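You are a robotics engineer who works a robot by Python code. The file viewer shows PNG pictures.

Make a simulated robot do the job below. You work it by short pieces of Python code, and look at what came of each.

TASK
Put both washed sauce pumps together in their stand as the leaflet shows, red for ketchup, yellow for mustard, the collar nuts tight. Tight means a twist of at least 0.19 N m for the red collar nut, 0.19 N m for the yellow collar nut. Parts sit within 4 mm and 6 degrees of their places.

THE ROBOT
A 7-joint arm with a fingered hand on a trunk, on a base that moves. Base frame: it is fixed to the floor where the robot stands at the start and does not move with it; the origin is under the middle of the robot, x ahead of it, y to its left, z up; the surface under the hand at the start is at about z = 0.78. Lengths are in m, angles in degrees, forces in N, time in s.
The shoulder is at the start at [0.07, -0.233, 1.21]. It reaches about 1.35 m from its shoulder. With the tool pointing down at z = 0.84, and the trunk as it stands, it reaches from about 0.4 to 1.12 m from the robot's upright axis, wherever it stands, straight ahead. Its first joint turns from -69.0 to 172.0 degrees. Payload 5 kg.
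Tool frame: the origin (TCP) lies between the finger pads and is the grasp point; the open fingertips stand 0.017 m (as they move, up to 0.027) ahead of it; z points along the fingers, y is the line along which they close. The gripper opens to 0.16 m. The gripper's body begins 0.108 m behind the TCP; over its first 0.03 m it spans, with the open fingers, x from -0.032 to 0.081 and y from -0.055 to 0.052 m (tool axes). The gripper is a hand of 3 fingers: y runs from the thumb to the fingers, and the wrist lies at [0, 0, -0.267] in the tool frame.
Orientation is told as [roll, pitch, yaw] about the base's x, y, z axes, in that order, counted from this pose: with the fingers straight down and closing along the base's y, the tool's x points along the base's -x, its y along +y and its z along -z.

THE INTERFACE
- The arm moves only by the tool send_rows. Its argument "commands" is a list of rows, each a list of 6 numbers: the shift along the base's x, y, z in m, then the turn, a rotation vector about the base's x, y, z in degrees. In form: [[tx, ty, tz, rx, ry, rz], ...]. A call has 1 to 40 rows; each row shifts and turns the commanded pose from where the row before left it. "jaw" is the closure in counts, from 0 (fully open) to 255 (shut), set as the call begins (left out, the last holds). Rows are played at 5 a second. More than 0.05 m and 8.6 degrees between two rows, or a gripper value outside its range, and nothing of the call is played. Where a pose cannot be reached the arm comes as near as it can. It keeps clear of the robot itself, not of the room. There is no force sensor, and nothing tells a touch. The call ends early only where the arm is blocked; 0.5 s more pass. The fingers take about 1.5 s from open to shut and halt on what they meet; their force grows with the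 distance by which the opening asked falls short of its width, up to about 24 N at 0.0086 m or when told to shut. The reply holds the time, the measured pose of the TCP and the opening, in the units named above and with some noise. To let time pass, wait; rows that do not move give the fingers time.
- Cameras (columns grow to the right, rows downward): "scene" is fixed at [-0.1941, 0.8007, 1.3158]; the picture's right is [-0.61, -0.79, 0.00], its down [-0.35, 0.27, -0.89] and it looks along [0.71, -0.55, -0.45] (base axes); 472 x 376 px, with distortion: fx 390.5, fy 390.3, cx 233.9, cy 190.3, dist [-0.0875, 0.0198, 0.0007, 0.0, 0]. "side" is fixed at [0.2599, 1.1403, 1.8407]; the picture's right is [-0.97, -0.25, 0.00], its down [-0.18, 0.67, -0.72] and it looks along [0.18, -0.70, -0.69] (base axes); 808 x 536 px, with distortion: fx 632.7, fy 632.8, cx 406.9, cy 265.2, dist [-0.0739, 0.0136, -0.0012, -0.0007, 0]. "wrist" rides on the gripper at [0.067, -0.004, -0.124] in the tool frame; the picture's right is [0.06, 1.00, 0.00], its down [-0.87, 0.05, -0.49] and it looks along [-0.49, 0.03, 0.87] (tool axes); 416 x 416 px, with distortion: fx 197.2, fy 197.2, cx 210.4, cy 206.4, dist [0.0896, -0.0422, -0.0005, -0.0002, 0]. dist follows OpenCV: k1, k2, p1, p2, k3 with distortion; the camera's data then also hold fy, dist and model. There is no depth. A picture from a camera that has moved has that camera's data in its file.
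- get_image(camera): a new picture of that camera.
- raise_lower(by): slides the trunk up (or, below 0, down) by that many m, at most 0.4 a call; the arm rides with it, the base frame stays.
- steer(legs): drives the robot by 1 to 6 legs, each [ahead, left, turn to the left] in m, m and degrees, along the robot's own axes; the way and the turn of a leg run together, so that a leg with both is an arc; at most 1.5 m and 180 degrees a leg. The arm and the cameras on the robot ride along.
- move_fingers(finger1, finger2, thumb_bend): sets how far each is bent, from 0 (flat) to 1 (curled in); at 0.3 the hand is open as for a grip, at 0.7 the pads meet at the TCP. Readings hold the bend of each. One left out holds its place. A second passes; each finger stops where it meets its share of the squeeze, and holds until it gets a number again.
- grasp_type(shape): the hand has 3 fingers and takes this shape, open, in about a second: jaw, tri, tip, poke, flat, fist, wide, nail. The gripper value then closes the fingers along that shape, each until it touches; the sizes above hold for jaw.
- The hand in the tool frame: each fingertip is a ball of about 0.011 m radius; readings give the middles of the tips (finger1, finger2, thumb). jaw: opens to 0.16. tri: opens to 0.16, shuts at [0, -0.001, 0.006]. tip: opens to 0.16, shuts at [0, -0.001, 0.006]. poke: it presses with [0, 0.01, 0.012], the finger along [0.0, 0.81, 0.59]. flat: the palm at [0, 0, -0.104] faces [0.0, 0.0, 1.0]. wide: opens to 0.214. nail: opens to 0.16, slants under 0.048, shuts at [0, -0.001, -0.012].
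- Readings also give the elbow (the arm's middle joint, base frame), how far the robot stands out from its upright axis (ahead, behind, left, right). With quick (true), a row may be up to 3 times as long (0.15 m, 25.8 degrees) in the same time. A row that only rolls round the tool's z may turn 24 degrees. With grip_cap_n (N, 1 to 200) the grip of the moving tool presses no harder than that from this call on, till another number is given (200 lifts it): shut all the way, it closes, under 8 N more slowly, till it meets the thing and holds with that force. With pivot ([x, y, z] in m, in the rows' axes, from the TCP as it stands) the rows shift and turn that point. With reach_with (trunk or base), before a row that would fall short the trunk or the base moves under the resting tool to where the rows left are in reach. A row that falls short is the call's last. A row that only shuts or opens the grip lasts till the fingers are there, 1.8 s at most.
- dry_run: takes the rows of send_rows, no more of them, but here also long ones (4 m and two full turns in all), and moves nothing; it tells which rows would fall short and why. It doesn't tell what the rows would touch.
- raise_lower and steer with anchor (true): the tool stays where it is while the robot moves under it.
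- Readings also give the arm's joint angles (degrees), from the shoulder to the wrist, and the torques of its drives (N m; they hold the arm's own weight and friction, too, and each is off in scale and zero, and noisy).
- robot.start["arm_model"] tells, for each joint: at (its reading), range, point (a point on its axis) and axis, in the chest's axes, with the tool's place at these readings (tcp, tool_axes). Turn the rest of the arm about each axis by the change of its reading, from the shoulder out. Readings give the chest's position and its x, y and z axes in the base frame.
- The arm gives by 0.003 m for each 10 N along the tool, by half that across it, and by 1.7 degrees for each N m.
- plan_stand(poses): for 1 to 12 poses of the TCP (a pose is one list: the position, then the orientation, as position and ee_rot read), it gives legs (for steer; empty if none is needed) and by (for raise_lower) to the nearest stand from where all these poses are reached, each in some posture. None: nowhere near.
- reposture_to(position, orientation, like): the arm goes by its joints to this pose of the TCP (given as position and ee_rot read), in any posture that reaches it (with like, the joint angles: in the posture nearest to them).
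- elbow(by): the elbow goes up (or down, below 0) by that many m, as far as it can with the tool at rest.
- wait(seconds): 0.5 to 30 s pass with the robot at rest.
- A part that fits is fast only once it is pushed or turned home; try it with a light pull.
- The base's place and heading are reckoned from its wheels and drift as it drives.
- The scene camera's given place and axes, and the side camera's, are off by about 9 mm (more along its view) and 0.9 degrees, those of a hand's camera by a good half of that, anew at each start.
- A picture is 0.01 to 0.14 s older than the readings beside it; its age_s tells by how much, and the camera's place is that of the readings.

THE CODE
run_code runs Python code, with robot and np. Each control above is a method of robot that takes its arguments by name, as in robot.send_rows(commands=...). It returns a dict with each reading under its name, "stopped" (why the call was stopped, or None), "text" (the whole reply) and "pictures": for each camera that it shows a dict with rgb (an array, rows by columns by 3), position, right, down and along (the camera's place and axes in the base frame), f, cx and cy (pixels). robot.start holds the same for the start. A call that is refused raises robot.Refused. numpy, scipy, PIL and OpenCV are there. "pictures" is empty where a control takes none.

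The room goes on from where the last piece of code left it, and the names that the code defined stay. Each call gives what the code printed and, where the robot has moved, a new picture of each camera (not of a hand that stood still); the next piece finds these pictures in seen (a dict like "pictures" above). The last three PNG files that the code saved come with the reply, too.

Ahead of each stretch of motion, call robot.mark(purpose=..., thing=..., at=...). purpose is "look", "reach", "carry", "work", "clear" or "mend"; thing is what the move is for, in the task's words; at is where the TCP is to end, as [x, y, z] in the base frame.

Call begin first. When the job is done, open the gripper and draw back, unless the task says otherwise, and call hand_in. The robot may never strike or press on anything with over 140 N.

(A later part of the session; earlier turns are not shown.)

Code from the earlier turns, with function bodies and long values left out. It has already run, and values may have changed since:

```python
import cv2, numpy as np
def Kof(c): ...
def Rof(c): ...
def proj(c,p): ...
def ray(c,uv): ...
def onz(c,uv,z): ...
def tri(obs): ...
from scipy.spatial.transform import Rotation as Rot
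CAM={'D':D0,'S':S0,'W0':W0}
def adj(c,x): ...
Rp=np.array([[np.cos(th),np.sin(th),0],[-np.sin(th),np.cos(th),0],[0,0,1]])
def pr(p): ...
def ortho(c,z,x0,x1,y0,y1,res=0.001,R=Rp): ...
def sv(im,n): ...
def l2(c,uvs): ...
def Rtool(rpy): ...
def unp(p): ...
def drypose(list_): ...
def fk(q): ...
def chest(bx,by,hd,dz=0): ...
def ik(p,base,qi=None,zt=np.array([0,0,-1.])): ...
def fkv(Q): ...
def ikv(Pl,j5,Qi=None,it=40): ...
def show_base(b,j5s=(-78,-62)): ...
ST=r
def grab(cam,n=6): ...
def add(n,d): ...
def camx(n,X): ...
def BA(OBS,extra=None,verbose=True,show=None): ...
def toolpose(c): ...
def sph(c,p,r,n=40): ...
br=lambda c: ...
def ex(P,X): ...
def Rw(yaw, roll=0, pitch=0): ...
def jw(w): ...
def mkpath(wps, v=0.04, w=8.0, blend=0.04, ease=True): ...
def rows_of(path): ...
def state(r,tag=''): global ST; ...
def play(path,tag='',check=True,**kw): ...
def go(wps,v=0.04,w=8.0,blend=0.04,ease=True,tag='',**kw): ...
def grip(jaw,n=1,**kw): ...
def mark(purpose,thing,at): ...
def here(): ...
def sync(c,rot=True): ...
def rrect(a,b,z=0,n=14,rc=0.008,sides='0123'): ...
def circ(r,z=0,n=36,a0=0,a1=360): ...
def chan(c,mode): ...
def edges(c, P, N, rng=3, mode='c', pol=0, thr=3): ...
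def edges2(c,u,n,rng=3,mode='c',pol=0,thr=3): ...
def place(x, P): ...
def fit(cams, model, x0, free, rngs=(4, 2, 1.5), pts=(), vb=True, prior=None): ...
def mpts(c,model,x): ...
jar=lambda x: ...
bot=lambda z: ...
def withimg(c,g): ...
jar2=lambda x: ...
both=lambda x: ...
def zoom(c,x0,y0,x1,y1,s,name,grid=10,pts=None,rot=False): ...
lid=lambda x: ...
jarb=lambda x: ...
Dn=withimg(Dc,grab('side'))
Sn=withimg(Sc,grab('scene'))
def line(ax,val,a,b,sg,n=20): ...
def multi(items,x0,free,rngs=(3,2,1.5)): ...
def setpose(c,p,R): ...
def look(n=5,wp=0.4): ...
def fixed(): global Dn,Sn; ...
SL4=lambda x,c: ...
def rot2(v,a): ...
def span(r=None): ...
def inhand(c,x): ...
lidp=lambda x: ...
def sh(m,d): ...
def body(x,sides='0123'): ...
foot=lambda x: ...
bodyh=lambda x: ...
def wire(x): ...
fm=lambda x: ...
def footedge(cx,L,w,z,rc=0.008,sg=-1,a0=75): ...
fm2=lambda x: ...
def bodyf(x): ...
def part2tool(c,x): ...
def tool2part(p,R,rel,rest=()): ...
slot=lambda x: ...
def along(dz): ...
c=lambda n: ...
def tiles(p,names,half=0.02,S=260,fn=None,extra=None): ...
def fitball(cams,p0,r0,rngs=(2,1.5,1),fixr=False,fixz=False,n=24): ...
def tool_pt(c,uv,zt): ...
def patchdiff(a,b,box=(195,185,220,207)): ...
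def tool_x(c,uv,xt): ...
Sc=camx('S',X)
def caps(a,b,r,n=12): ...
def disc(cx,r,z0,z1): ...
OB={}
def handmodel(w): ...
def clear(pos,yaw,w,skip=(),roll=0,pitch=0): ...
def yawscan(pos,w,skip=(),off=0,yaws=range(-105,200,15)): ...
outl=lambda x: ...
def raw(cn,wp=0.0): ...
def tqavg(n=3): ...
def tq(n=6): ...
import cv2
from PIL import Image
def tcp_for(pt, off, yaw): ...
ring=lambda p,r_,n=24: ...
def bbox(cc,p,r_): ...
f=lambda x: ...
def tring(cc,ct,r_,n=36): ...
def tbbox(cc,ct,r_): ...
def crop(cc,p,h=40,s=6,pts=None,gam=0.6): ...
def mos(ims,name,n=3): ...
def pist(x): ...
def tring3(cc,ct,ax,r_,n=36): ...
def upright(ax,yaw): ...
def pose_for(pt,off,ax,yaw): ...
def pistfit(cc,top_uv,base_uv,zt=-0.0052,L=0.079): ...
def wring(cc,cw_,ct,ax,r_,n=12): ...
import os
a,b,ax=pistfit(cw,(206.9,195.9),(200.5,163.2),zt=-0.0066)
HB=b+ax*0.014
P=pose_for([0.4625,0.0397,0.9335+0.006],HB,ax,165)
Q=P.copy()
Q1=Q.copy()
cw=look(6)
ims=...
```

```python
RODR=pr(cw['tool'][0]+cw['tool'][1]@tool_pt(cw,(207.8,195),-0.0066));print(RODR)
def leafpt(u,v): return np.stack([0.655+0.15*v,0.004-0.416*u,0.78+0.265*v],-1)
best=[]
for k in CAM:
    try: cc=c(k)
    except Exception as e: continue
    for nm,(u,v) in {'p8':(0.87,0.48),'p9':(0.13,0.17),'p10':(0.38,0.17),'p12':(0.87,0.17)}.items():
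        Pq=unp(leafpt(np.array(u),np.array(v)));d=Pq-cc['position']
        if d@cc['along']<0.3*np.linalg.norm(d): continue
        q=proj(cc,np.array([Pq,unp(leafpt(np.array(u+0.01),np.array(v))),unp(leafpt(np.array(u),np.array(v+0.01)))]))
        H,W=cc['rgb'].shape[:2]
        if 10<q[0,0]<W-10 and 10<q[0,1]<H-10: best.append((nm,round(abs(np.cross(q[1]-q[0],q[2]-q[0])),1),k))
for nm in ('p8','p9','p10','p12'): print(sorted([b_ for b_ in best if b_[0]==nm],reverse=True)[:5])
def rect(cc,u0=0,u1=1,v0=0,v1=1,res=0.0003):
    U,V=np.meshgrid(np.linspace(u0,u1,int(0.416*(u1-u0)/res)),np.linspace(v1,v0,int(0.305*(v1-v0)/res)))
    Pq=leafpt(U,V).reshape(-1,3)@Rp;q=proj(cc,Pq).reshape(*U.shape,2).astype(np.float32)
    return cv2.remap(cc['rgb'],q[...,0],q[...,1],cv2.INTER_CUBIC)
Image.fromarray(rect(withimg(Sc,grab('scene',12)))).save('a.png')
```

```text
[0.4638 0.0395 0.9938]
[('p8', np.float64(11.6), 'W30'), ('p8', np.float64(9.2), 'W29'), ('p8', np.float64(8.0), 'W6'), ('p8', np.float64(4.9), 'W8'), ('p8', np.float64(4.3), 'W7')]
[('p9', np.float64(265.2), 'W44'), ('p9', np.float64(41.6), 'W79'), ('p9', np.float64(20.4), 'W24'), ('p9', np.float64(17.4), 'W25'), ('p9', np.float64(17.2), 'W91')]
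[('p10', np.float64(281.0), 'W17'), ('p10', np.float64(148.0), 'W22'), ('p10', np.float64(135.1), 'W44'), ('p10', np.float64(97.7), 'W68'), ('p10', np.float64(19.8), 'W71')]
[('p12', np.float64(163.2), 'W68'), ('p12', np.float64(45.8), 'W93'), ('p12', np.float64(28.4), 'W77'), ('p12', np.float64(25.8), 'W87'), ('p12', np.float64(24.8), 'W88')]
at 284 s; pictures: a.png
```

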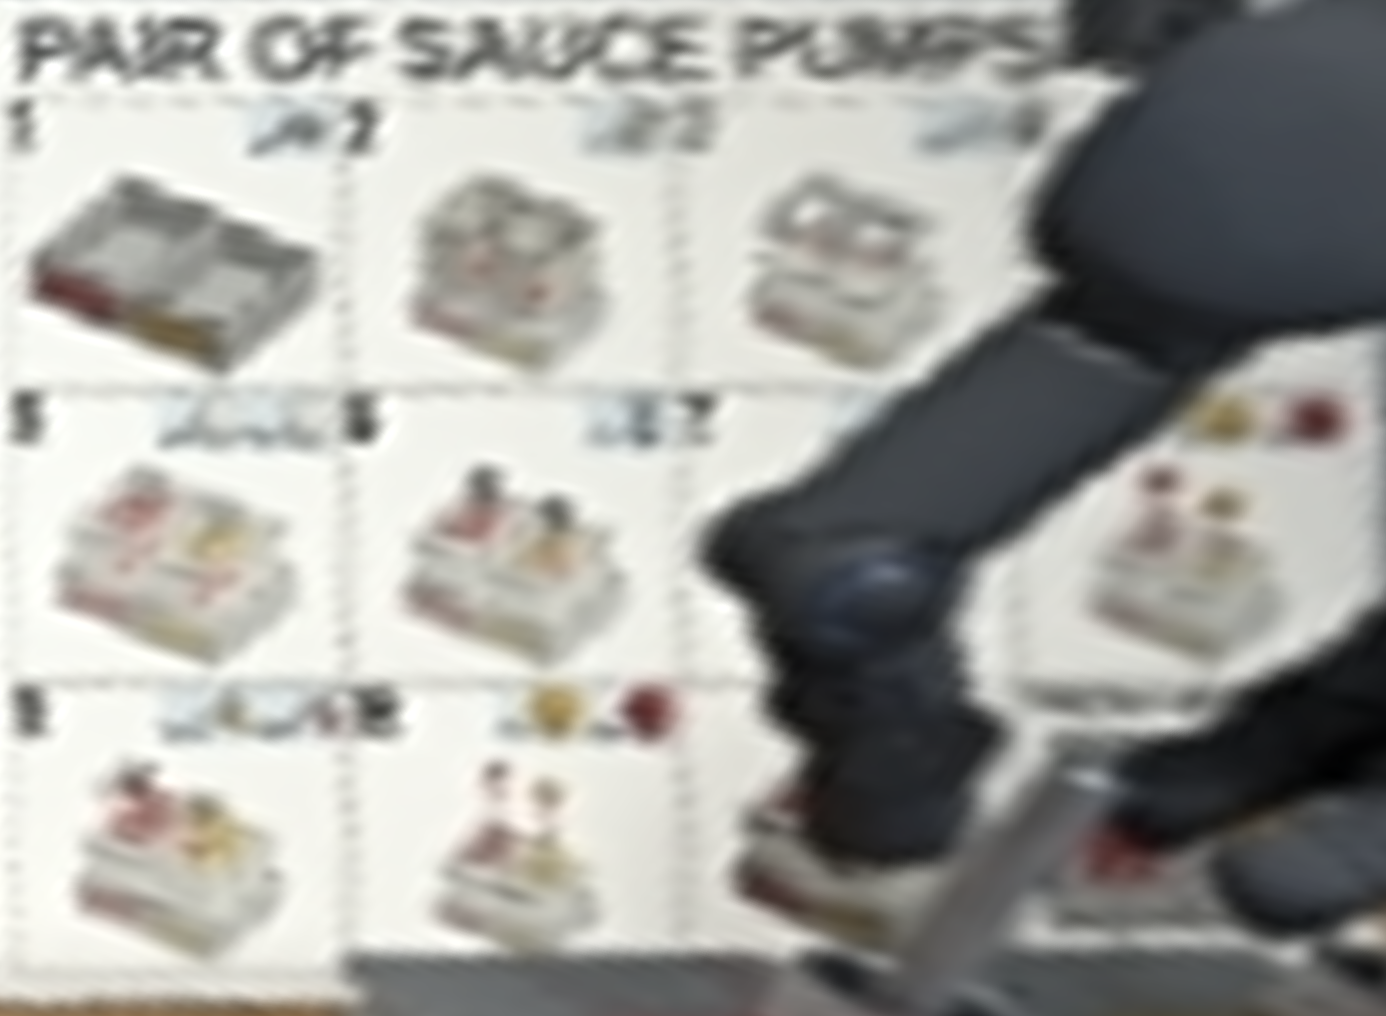

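```python
ims=[rect(c(k),0.72,1.02,0.28,0.66,0.0002) for k in ('W30','W29','W6')]
ims+=[rect(c(k),0.72,1.02,-0.02,0.36,0.0002) for k in ('W91','W30','W6')]
mos(ims,'a.png',3)
ims=[rect(c(k),0.0,0.52,-0.02,0.36,0.00025) for k in ('W6','W24','W29','W25')]
mos(ims,'b.png',2)
```

```text
at 284 s; pictures: a.png, b.png
```

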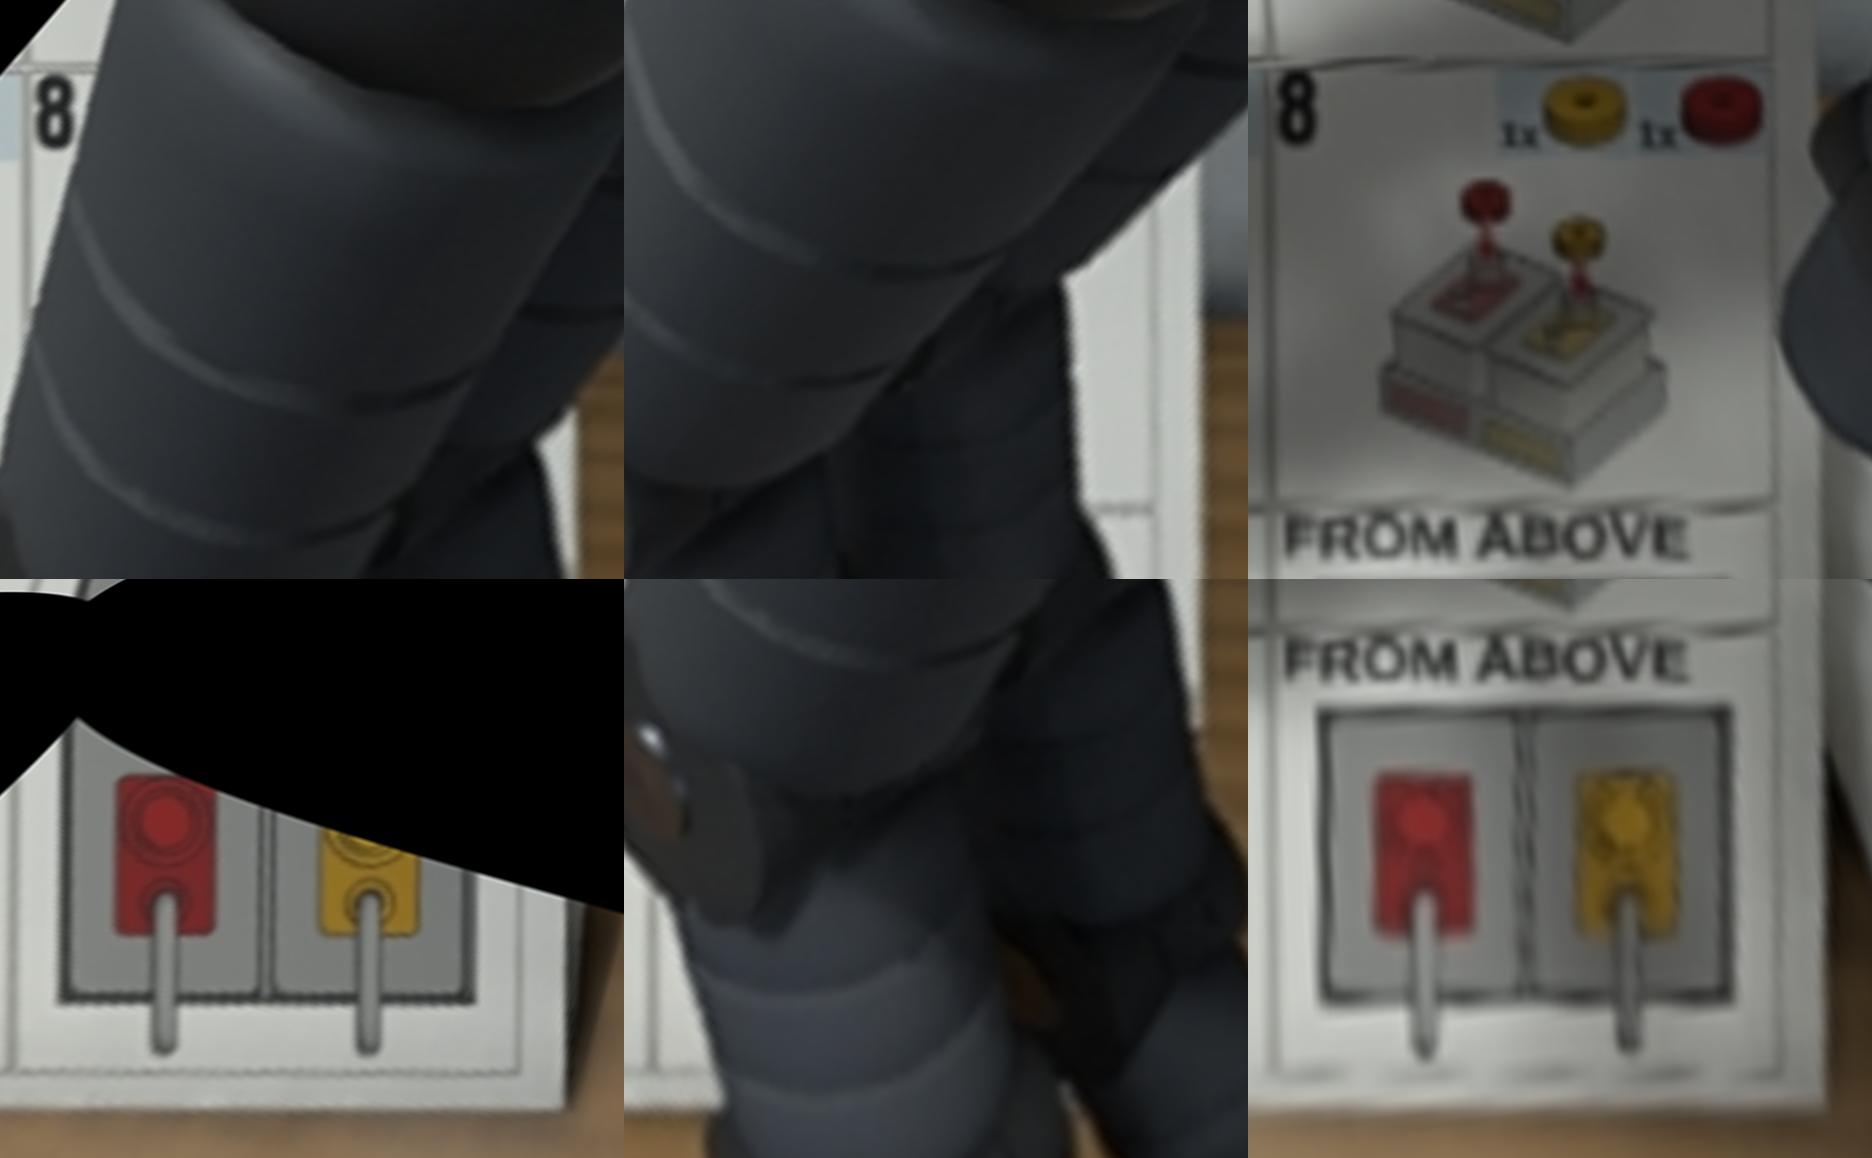

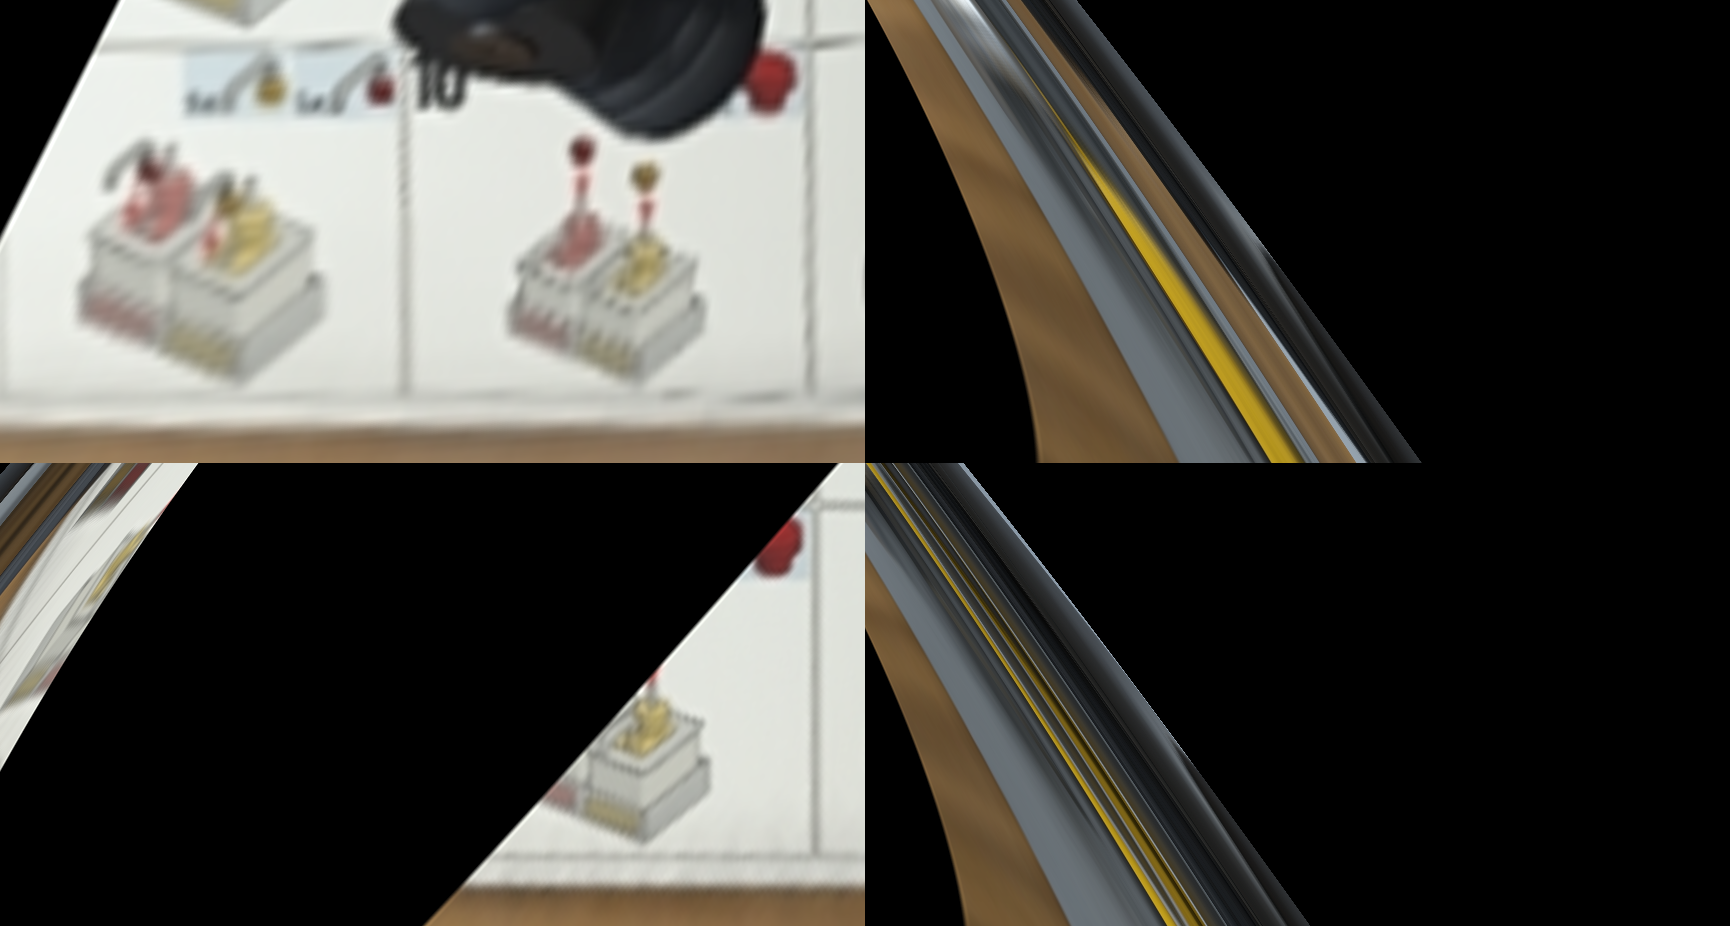

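```python
def nut(x): return [(*circ(x[6],0,48),'c',0),(*circ(x[7],0,20),'c',0)]
NY=fit([c(k) for k in ('W73','W74','W75')]+[Dn,Sn],nut,[0.6728,0.1985,0.807,0,0,0,0.025,0.0065],[0,1,2,6,7],rngs=(2.5,1.5,1.2))
NR=fit([c(k) for k in ('W55','W61','W56','W90','W91')]+[Dn],nut,[0.4299,-0.3809,0.807,0,0,0,0.025,0.0065],[0,1,2,6,7],rngs=(3,1.5,1.2))
for k in ('yspring','yrod','rspring','rrod'): OB.pop(k,None)
yawscan([NY[0],NY[1],0.8085],0.066,('ynut',),yaws=range(150,241,10))
yawscan([NR[0],NR[1],0.8085],0.066,('rnut',),yaws=range(-100,190,10))
r=robot.get_image(camera='wrist');print(r.keys());print(r['text'][:600])
```

```text
fit [0.6724 0.1996 0.8075 0.     0.     0.     0.025  0.0067] med 0.22 n 311 in 286
fit [ 0.4298 -0.3796  0.8053  0.      0.      0.      0.0253  0.0069] med 0.32 n 285 in 252
[(150, 0.004, 'yknob'), (160, 0.013, 'yknob'), (170, 0.022, 'yknob'), (180, 0.023, 'yspout'), (190, 0.014, 'yspout'), (200, 0.004, 'yspout'), (210, -0.004, 'yspout'), (220, -0.012, 'yspout'), (230, -0.017, 'yspout'), (240, -0.019, 'yspout')]
[(-100, 0.003, 'rspout'), (-90, 0.01, 'rspout'), (-80, 0.019, 'rspout'), (-70, 0.014, 'rknob'), (-60, 0.006, 'rknob'), (-50, -0.003, 'rknob'), (-40, -0.011, 'rknob'), (-30, -0.013, 'rknob'), (-20, -0.014, 'rknob'), (-10, -0.019, 'rspout'), (0, -0.02, 'rspout'), (10, -0.019, 'rspout'), (20, -0.017, 'rspout'), (30, -0.014, 'rspout'), (40, -0.01, 'rspout'), (50, -0.005, 'rspout'), (60, 0.002, 'rspout'), (70, 0.009, 'rspout'), (80, 0.017, 'rspout'), (90, 0.025, 'rspout'), (100, 0.028, 'rspout'), (110, 0.019, 'rspout'), (120, 0.009, 'rspout'), (130, -0.001, 'rspout'), (140, -0.009, 'rspout'), (150, -0.017, 'rspout'), (160, -0.019, 'rspout'), (170, -0.019, 'rspout'), (180, -0.018, 'rspout')]
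dict_keys(['stopped', 'text', 'taken', 'pictures'])
taken
at 284 s; pictures: none, as the robot has not moved
```

```python
tg=tcp_for([NY[0],NY[1],0.8088],[0,0.002,0],180);print(tg)
mark('reach','yellow collar nut',tg)
go([[Q[0],Q[1],1.03,165,Q[4],Q[5]],[0.56,0.12,1.01,172],[tg[0],tg[1],0.90,180],[tg[0],tg[1],0.85,180],[tg[0],tg[1],0.8105,180]],v=0.04,blend=0.02,jaw=jw(0.068),grip_cap_n=20)
cw=look(8)
x=fit([cw],nut,NY,[0,1],rngs=(3,1.5,1.2));p,R=cw['tool'];print('nut in tool',(R.T@(unp(x[:3])-p)*1000).round(1),ST['fingertips'])
zoom(cw,130,130,280,260,7,'b.png',pts=np.vstack([proj(cw,ring(x[:3],0.025,36)),proj(cw,ring(x[:3],0.0067,12))]))
```

```text
[0.67243961 0.2016209  0.8088    ]
 t=286.5 pos'=[0.6733 0.2017 0.8119] yaw'=180.0 err=[0.9 0.1 1.4] rot=[ 0.3  0.2 -0.1] w=0.0674 q=[92.3, 11.6, -123.7, 89.4, -56.7, 2.4, -111.7] elb'=[ 0.49 -0.1   1.41] tq=[52.56, 0.89, 16.76, 2.12, 0.48, 0.91, 0.8] 
W95 tool [0.6726 0.2021 0.8114] cam-cmd [-0.4  1.5  1.7]
fit [0.6734 0.1981 0.8075 0.     0.     0.     0.025  0.0067] med 0.19 n 68 in 61
nut in tool [0.8 4.  4. ] [[0.0147, 0.0439, 0.0055], [-0.0153, 0.0444, 0.0057], [0.0001, -0.0465, 0.0058]]
at 287 s; pictures: scene, wrist, side, b.png
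```

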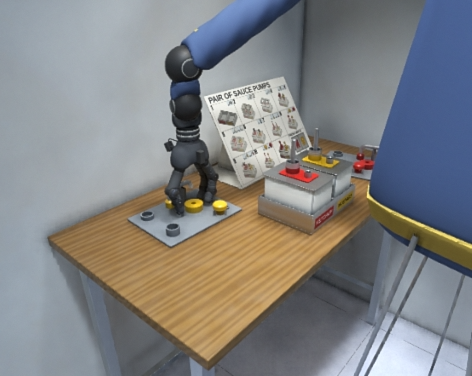

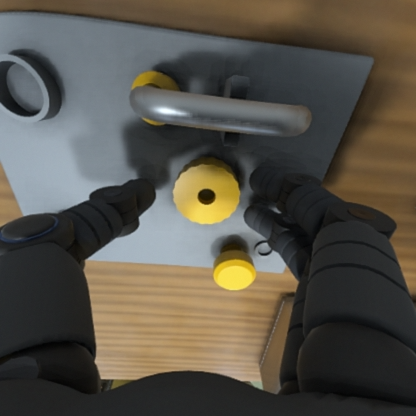

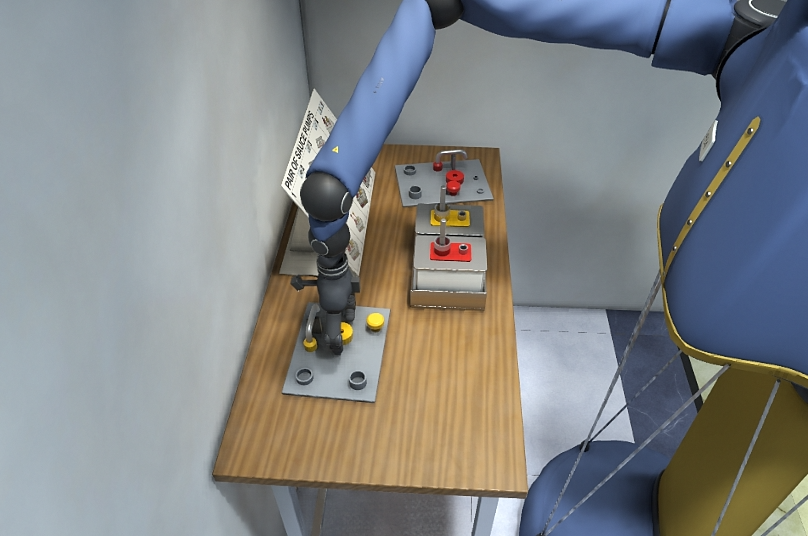

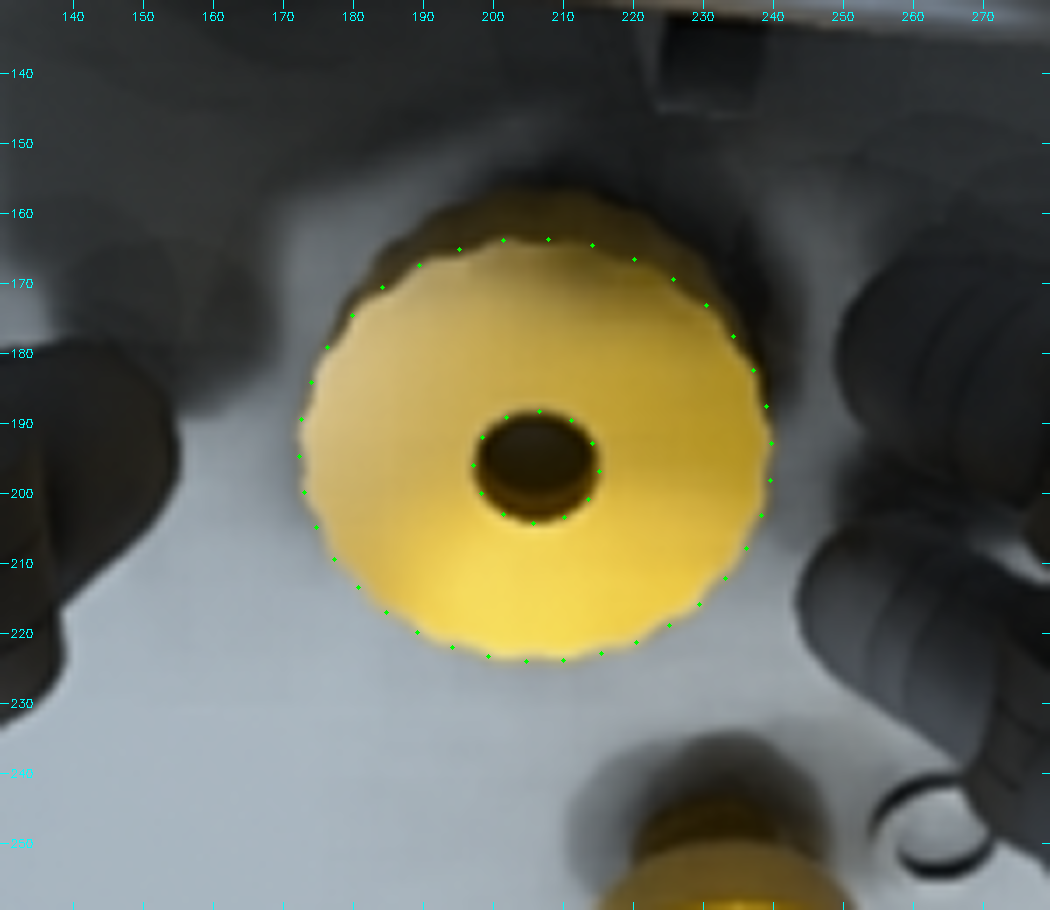

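```python
go([[0.6730,0.2002,0.8068,180]],v=0.01)
grip(255,n=2,grip_cap_n=14);print(span())
mark('carry','yellow collar nut',[0.465,-0.076,0.948])
go([[0.6730,0.2002,0.84,180]],v=0.02);print(ST['fingertips'],span())
cw=look(8)
def nut3(x):
    return [(*circ(0.025,0,48),'c',0),(*circ(0.0067,0,20),'c',0),(*circ(0.025,-x[6],14,-50,50),'c',0)]
p,R=cw['tool'];x0=np.r_[pr(p+R@np.array([0,0.003,0.0])),0,0,0,0.0175]
x=fit([cw],nut3,x0,[0,1,2,6],rngs=(3,1.5,1.2));print('nut in tool',(R.T@(unp(x[:3])-p)*1000).round(1))
x2=fit([cw],nut3,x,[0,1,2,4,5,6],rngs=(1.5,1.2));print('nut in tool',(R.T@(unp(x2[:3])-p)*1000).round(1))
zoom(cw,130,130,280,260,7,'b.png',pts=np.vstack([proj(cw,place(x,m[0])[0]) for m in nut3(x)]))
```

```text
t=287.0 pos'=[0.6725 0.1996 0.8077] yaw'=180.0 err=[-0.5 -0.6  0.9] rot=[ 0.3  0.2 -0.1] w=0.0674 q=[91.9, 11.7, -123.9, 89.2, -56.5, 2.2, -111.9] elb'=[ 0.49 -0.11  1.41] tq=[54.46, 0.96, 17.04, 2.76, 0.57, 0.81, 0.8] 
grip t=288.7 pos'=[0.6724 0.1996 0.8079] yaw'=180.0 err=[-0.6 -0.6  1.1] rot=[ 0.3  0.1 -0.1] w=0.0411 q=[91.9, 11.7, -123.9, 89.3, -56.5, 2.2, -111.9] elb'=[ 0.49 -0.11  1.41] tq=[53.55, 0.59, 17.37, 2.46, 0.42, 0.91, 0.85] 
   tips [[0.0147, 0.0325, 0.006], [-0.0154, 0.031, 0.006], [0.0001, -0.0306, 0.0037]] [0.59, 0.6, 0.6]
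0.06235
 t=289.9 pos'=[0.6741 0.1995 0.8408] yaw'=180.0 err=[ 1.1 -0.7  0.8] rot=[ 0.3  0.1 -0.1] w=0.0408 q=[94.1, 12.5, -122.7, 91.2, -58.0, 3.2, -111.0] elb'=[ 0.49 -0.12  1.43] tq=[53.0, 0.29, 17.12, 1.49, 0.4, 0.96, 0.78] 
[[0.0147, 0.0325, 0.006], [-0.0154, 0.031, 0.006], [-0.0007, -0.031, 0.0038]] 0.06275
W96 tool [0.673  0.2003 0.8404] cam-cmd [-1.2  1.   0.5]
fit [0.6732 0.1969 0.8403 0.     0.     0.     0.0178] med 0.3 n 72 in 69
nut in tool [0.2 3.4 0.1]
fit [0.6727 0.1969 0.8393 0.     0.6718 1.7093 0.0199] med 0.2 n 73 in 72
nut in tool [-0.2  3.4  1.1]
at 290 s; pictures: scene, wrist, side, b.png
```

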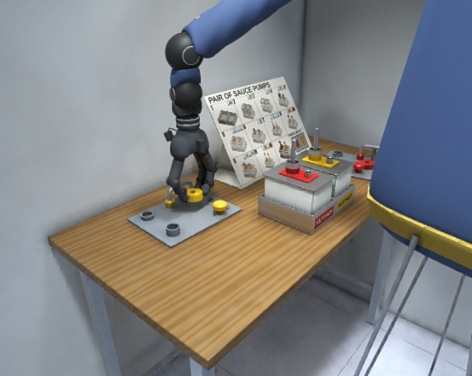

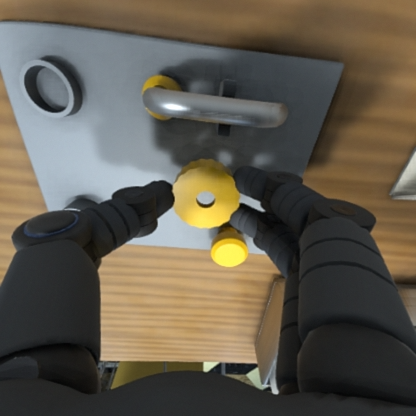

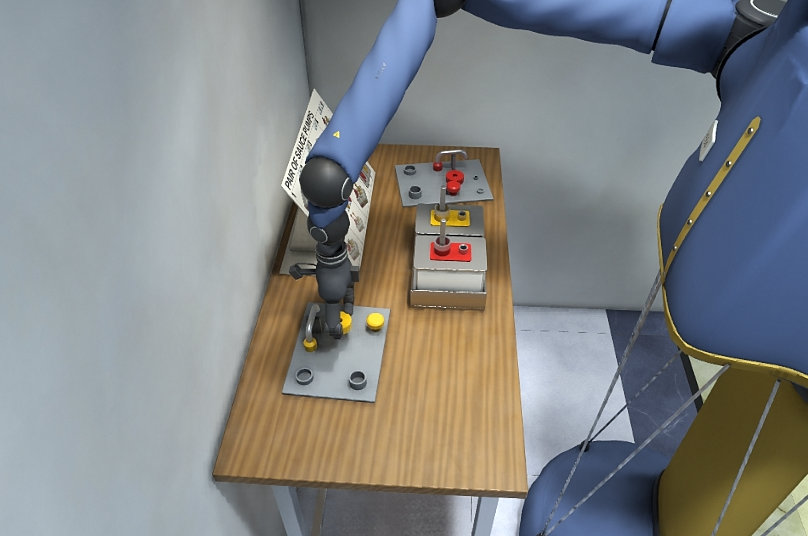

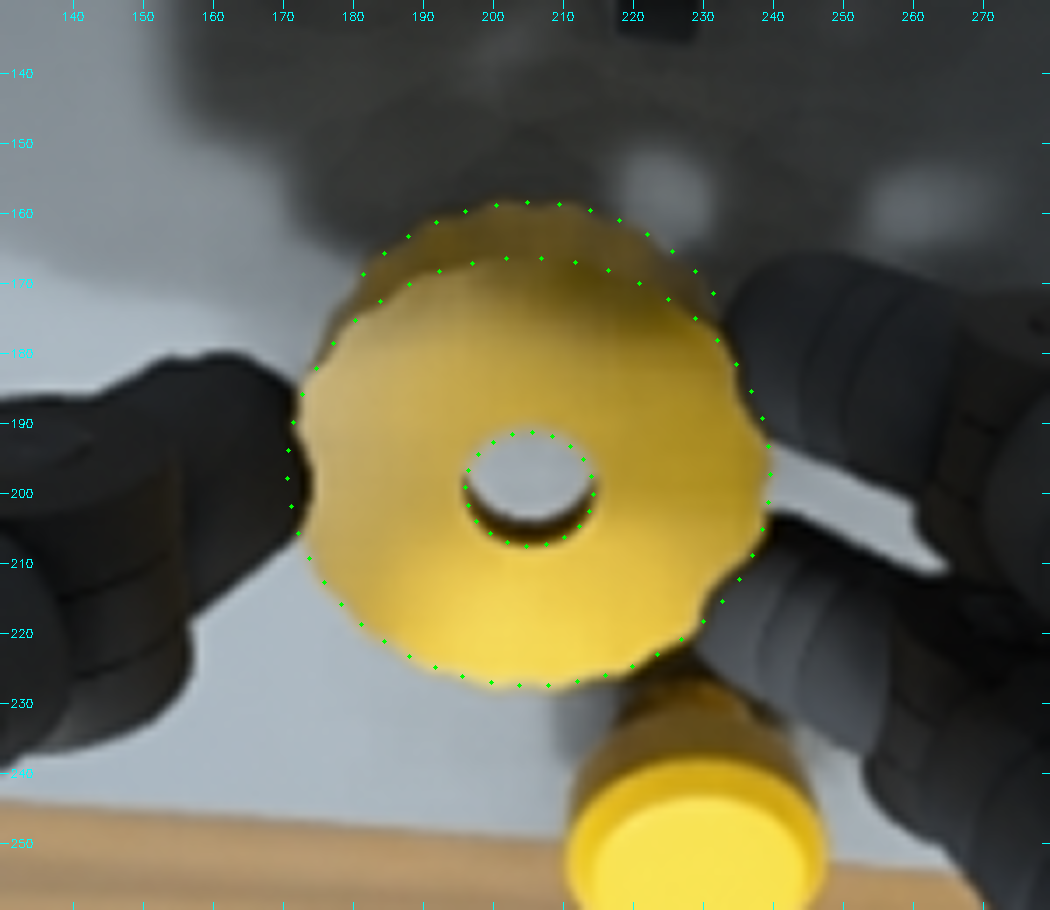

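```python
NO=np.array([0.0001,0.0034,0.0004]);YW=226
tg=tcp_for([0.4653,-0.0755,1.0035],NO,YW);print(tg)
go([[0.66,0.19,0.90,182],[0.56,0.05,1.035,205],[tg[0]+0.012,tg[1]+0.012,1.04,YW-3],[tg[0],tg[1],1.025,YW],[tg[0],tg[1],tg[2],YW]],v=0.04,blend=0.03);print(ST['fingertips'],span())
cw=look(8);fixed()
p,R=cw['tool'];x0=np.r_[pr(p+R@NO),YW-180,0,0,0.018]
x=fit([cw],nut3,x0,[0,1,2],rngs=(2,1.2));print('nut in tool',(R.T@(unp(x[:3])-p)*1000).round(1))
zoom(br(cw),165,140,245,230,11,'b.png',pts=np.vstack([proj(cw,ring(x[:3],0.0067,16)),proj(cw,ring([0.4653,-0.0755,0.9937],0.0045,12)),proj(cw,ring([0.4652,-0.0761,0.934],0.018,36))]))
```

```text
[ 0.46278478 -0.0732101   1.0039    ]
 t=293.2 pos'=[ 0.4629 -0.0736  1.0032] yaw'=226.0 err=[ 0.1 -0.4 -0.7] rot=[-0.08  0.35  0.2 ] w=0.0408 q=[113.9, 48.6, -128.6, 126.8, -65.1, 0.9, -162.8] elb'=[ 0.25 -0.39  1.55] tq=[37.92, -8.97, 16.33, 2.96, 0.47, 0.84, 0.83] 
[[0.0147, 0.0325, 0.006], [-0.0154, 0.031, 0.006], [-0.0007, -0.031, 0.0038]] 0.06275
W97 tool [ 0.4627 -0.0734  1.0036] cam-cmd [-0.5 -0.2 -0.3]
fit [ 0.4653 -0.0757  1.0032 46.      0.      0.      0.018 ] med 0.23 n 73 in 68
nut in tool [0.1 3.5 0.4]
at 293 s; pictures: scene, wrist, side, b.png
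```

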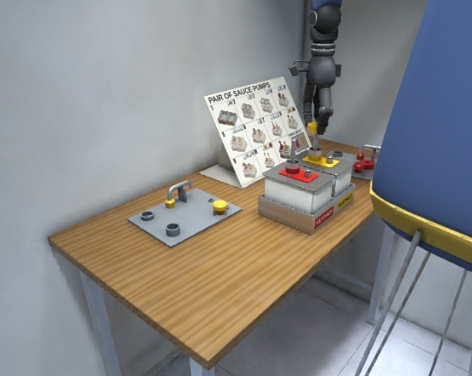

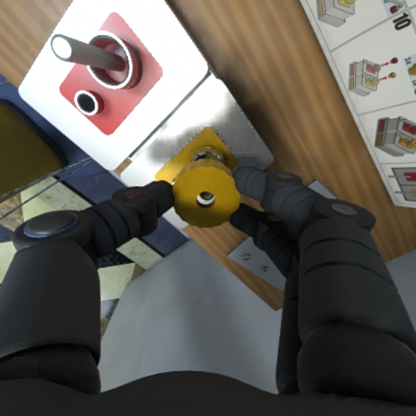

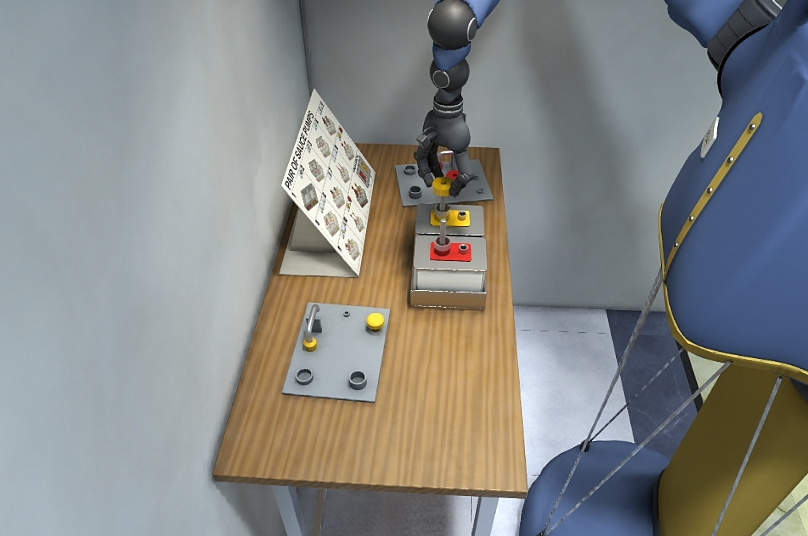

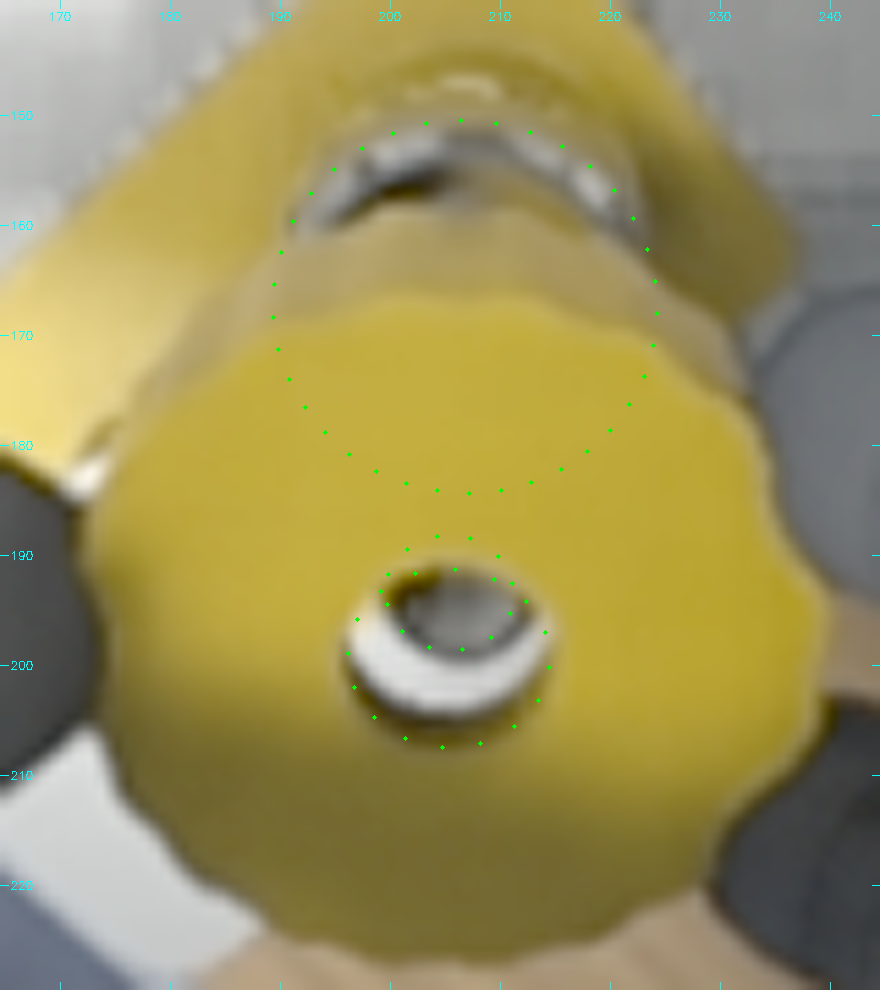

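```python
tg=tcp_for([0.4655,-0.0759,0.99],NO,YW)
go([[tg[0],tg[1],0.988,YW]],v=0.005)
cw=look(4);g=br(cw)
zoom(g,165,140,245,230,7,'a.png',pts=np.vstack([proj(cw,ring([0.4653,-0.0755,0.9937],0.0045,12))]))
a_=CAM['W98']['rgb'][196:206,198:212].mean();print(a_)
```

```text
t=294.6 pos'=[ 0.4631 -0.0743  0.9881] yaw'=226.0 err=[ 0.1 -0.7  0.1] rot=[-0.08  0.35  0.2 ] w=0.0408 q=[110.6, 49.6, -125.6, 126.2, -66.8, -0.6, -163.5] elb'=[ 0.25 -0.4   1.52] tq=[38.11, -7.36, 16.21, 3.12, 0.54, 0.85, 0.8] 
W98 tool [ 0.4626 -0.074   0.9877] cam-cmd [-1.5 -0.6 -1. ]
91.51428571428572
at 295 s; pictures: scene, wrist, side, a.png
```

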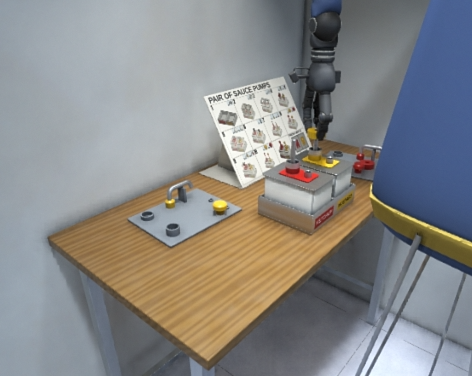

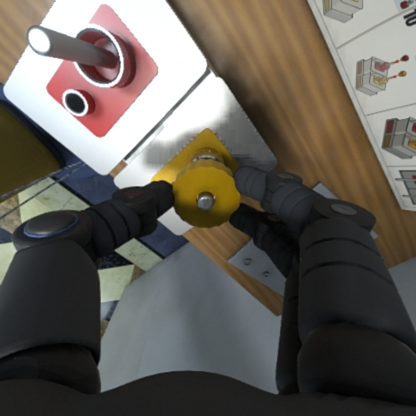

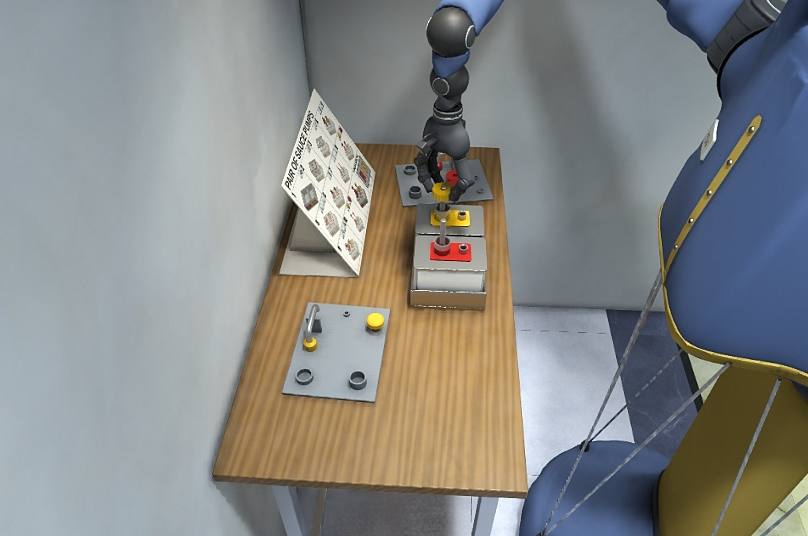

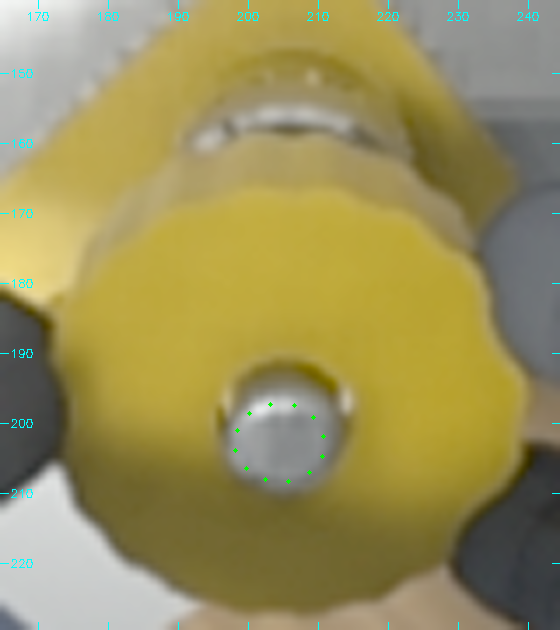

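```python
AM=robot.start['arm_model'];print({k:(v if k!='joints' else v[:2]) for k,v in AM.items()} if isinstance(AM,dict) else AM)
```

```text
{'at': [116.78, 18.79, -99.32, 104.56, -83.24, 24.14, 85.13], 'range': [[-66.0, 170.0], [-23.0, 147.0], [-147.0, 147.0], [2.0, 144.0], [-84.0, 84.0], [-115.0, 115.0], [-172.0, 172.0]], 'point': [[0.0643, -0.1424, 0.0012], [0.0643, -0.2304, 0.0014], [0.2064, -0.2845, 0.0741], [0.5512, -0.3755, 0.2435], [0.642, 0.0394, 0.2125], [0.6811, 0.0358, 0.1269], [0.6816, 0.0356, 0.0719]], 'axis': [[0.0, -1.0, 0.0023], [0.4548, -0.0021, -0.8906], [0.8431, -0.3211, 0.4313], [-0.4023, 0.1554, 0.9022], [0.9057, -0.0761, 0.417], [0.0852, 0.9964, -0.0032], [0.0084, -0.004, -1.0]], 'slides': [False, False, False, False, False, False, False], 'tcp': [0.6834, 0.0347, -0.1398], 'tool_axes': [[-1.0, 0.0002, -0.0084], [0.0002, 1.0, -0.004], [0.0084, -0.004, -1.0]]}
at 295 s; pictures: none, as the robot has not moved
```

```python
def jac(r):
    q=np.array(r['joint angles'])-np.array(AM['at']);Rr=np.eye(3);t=np.zeros(3);Ps=[];As=[]
    for i in range(7):
        pt=Rr@np.array(AM['point'][i])+t;a_=Rr@np.array(AM['axis'][i]);a_/=np.linalg.norm(a_);Ps.append(pt);As.append(a_)
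        Ri=Rot.from_rotvec(a_*np.radians(q[i])).as_matrix();Rr=Ri@Rr;t=Ri@(t-pt)+pt
    tcp=Rr@np.array(AM['tcp'])+t;C=Rp@np.array(r['chest axes']).T
    return np.array([np.r_[C@np.cross(a_,tcp-pt),C@a_] for pt,a_ in zip(Ps,As)])  # 7x6, table frame
SIG=np.array([0.45,0.45,0.3,0.35,0.07,0.06,0.04])
def force(dt,r=None):
    # force (table frame) that the hand exerts, and twist about +z
    J=jac(r or ST)[:,[0,1,2,5]];return np.linalg.lstsq(J/SIG[:,None],np.array(dt)/SIG,rcond=None)[0]
print(jac(ST).round(2))
def TQ(n=0):
    L=[ST['joint torques']]
    for i in range(n): L.append(robot.wait(seconds=0.5)['joint torques'])
    return np.mean(L,0)
tg=tcp_for([0.4654,-0.0760,0.99],NO,YW)
go([[tg[0],tg[1],0.956,YW]],v=0.014)
go([[tg[0],tg[1],0.9545,YW]],v=0.006);T0=TQ(1);print(T0)
for z in np.arange(0.9525,0.9385,-0.002):
    go([[tg[0],tg[1],z,YW]],v=0.006);F=force(TQ()-T0);print('   z',round(z,4),'F',F.round(2),ST['fingertips'])
    if F[2]<-3.0: break
cw=look(6);fixed()
p,R=cw['tool'];x0=np.r_[pr(p+R@NO),YW-180,0,0,0.018]
x=fit([cw],nut3,x0,[0,1,2],rngs=(2,1.2));print('nut in tool',(R.T@(unp(x[:3])-p)*1000).round(1))
zoom(br(cw),150,130,260,260,8,'b.png')
mos([crop(cc,[0.4652,-0.0761,0.945],h=25,s=12,gam=0.8) for cc in (Dn,Sn)],'a.png',2);os.remove('/tmp/_c.png')
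```

```text
[[ 0.41 -0.07  0.52 -0.17 -0.99 -0.  ]
 [-0.1  -0.33 -0.02  0.35 -0.06 -0.94]
 [ 0.38  0.31  0.37  0.47 -0.85  0.23]
 [-0.49  0.29 -0.01  0.19  0.35  0.92]
 [ 0.16  0.32 -0.    0.89 -0.46 -0.01]
 [-0.24  0.12 -0.    0.46  0.89 -0.  ]
 [ 0.    0.   -0.   -0.   -0.   -1.  ]]
 t=295.8 pos'=[ 0.4625 -0.074   0.9558] yaw'=226.0 err=[-0.4 -0.3 -0.2] rot=[-0.08  0.35  0.2 ] w=0.0408 q=[107.5, 49.2, -126.2, 125.0, -65.2, -3.3, -164.3] elb'=[ 0.26 -0.4   1.5 ] tq=[38.42, -6.03, 15.55, 3.24, 0.56, 0.85, 0.78] 
 t=296.5 pos'=[ 0.4619 -0.0755  0.9546] yaw'=226.0 err=[-0.9 -1.8  0.1] rot=[-0.08  0.35  0.2 ] w=0.0409 q=[107.3, 49.3, -126.2, 124.9, -65.1, -3.5, -164.4] elb'=[ 0.26 -0.4   1.5 ] tq=[38.19, -6.34, 16.24, 3.69, 0.54, 1.05, 0.76] 
[38.48  -6.125 16.235  3.89   0.485  1.     0.765]
 t=297.5 pos'=[ 0.4631 -0.0753  0.9524] yaw'=226.0 err=[ 0.2 -1.6 -0.1] rot=[-0.08  0.35  0.2 ] w=0.0413 q=[107.1, 49.3, -126.2, 124.9, -65.1, -3.7, -164.4] elb'=[ 0.26 -0.4   1.5 ] tq=[38.79, -6.32, 16.65, 4.35, 0.34, 1.15, 0.75] 
   z 0.9525 F [-0.7  -0.03  1.59  0.02] [[0.0154, 0.0308, 0.0064], [-0.0154, 0.031, 0.006], [0.0003, -0.0314, 0.0046]]
 t=298.1 pos'=[ 0.4631 -0.0753  0.9519] yaw'=226.0 err=[ 0.2 -1.6  1.4] rot=[-0.08  0.35  0.2 ] w=0.0414 q=[107.0, 49.3, -126.2, 124.8, -65.0, -3.7, -164.5] elb'=[ 0.26 -0.39  1.5 ] tq=[35.67, -6.41, 15.28, 4.76, 0.56, 1.13, 0.75] 
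   z 0.9505 F [-0.42  0.55 -3.71  0.02] [[0.0147, 0.0314, 0.0053], [-0.0153, 0.0312, 0.0051], [0.0003, -0.0314, 0.0046]]
W99 tool [ 0.4618 -0.0739  0.9511] cam-cmd [-3.8  0.8  0.7]
fit [ 0.4638 -0.0758  0.951  46.      0.      0.      0.018 ] med 0.29 n 66 in 61
nut in tool [0.  2.7 0.2]
at 298 s; pictures: scene, wrist, side, b.png, a.png
```

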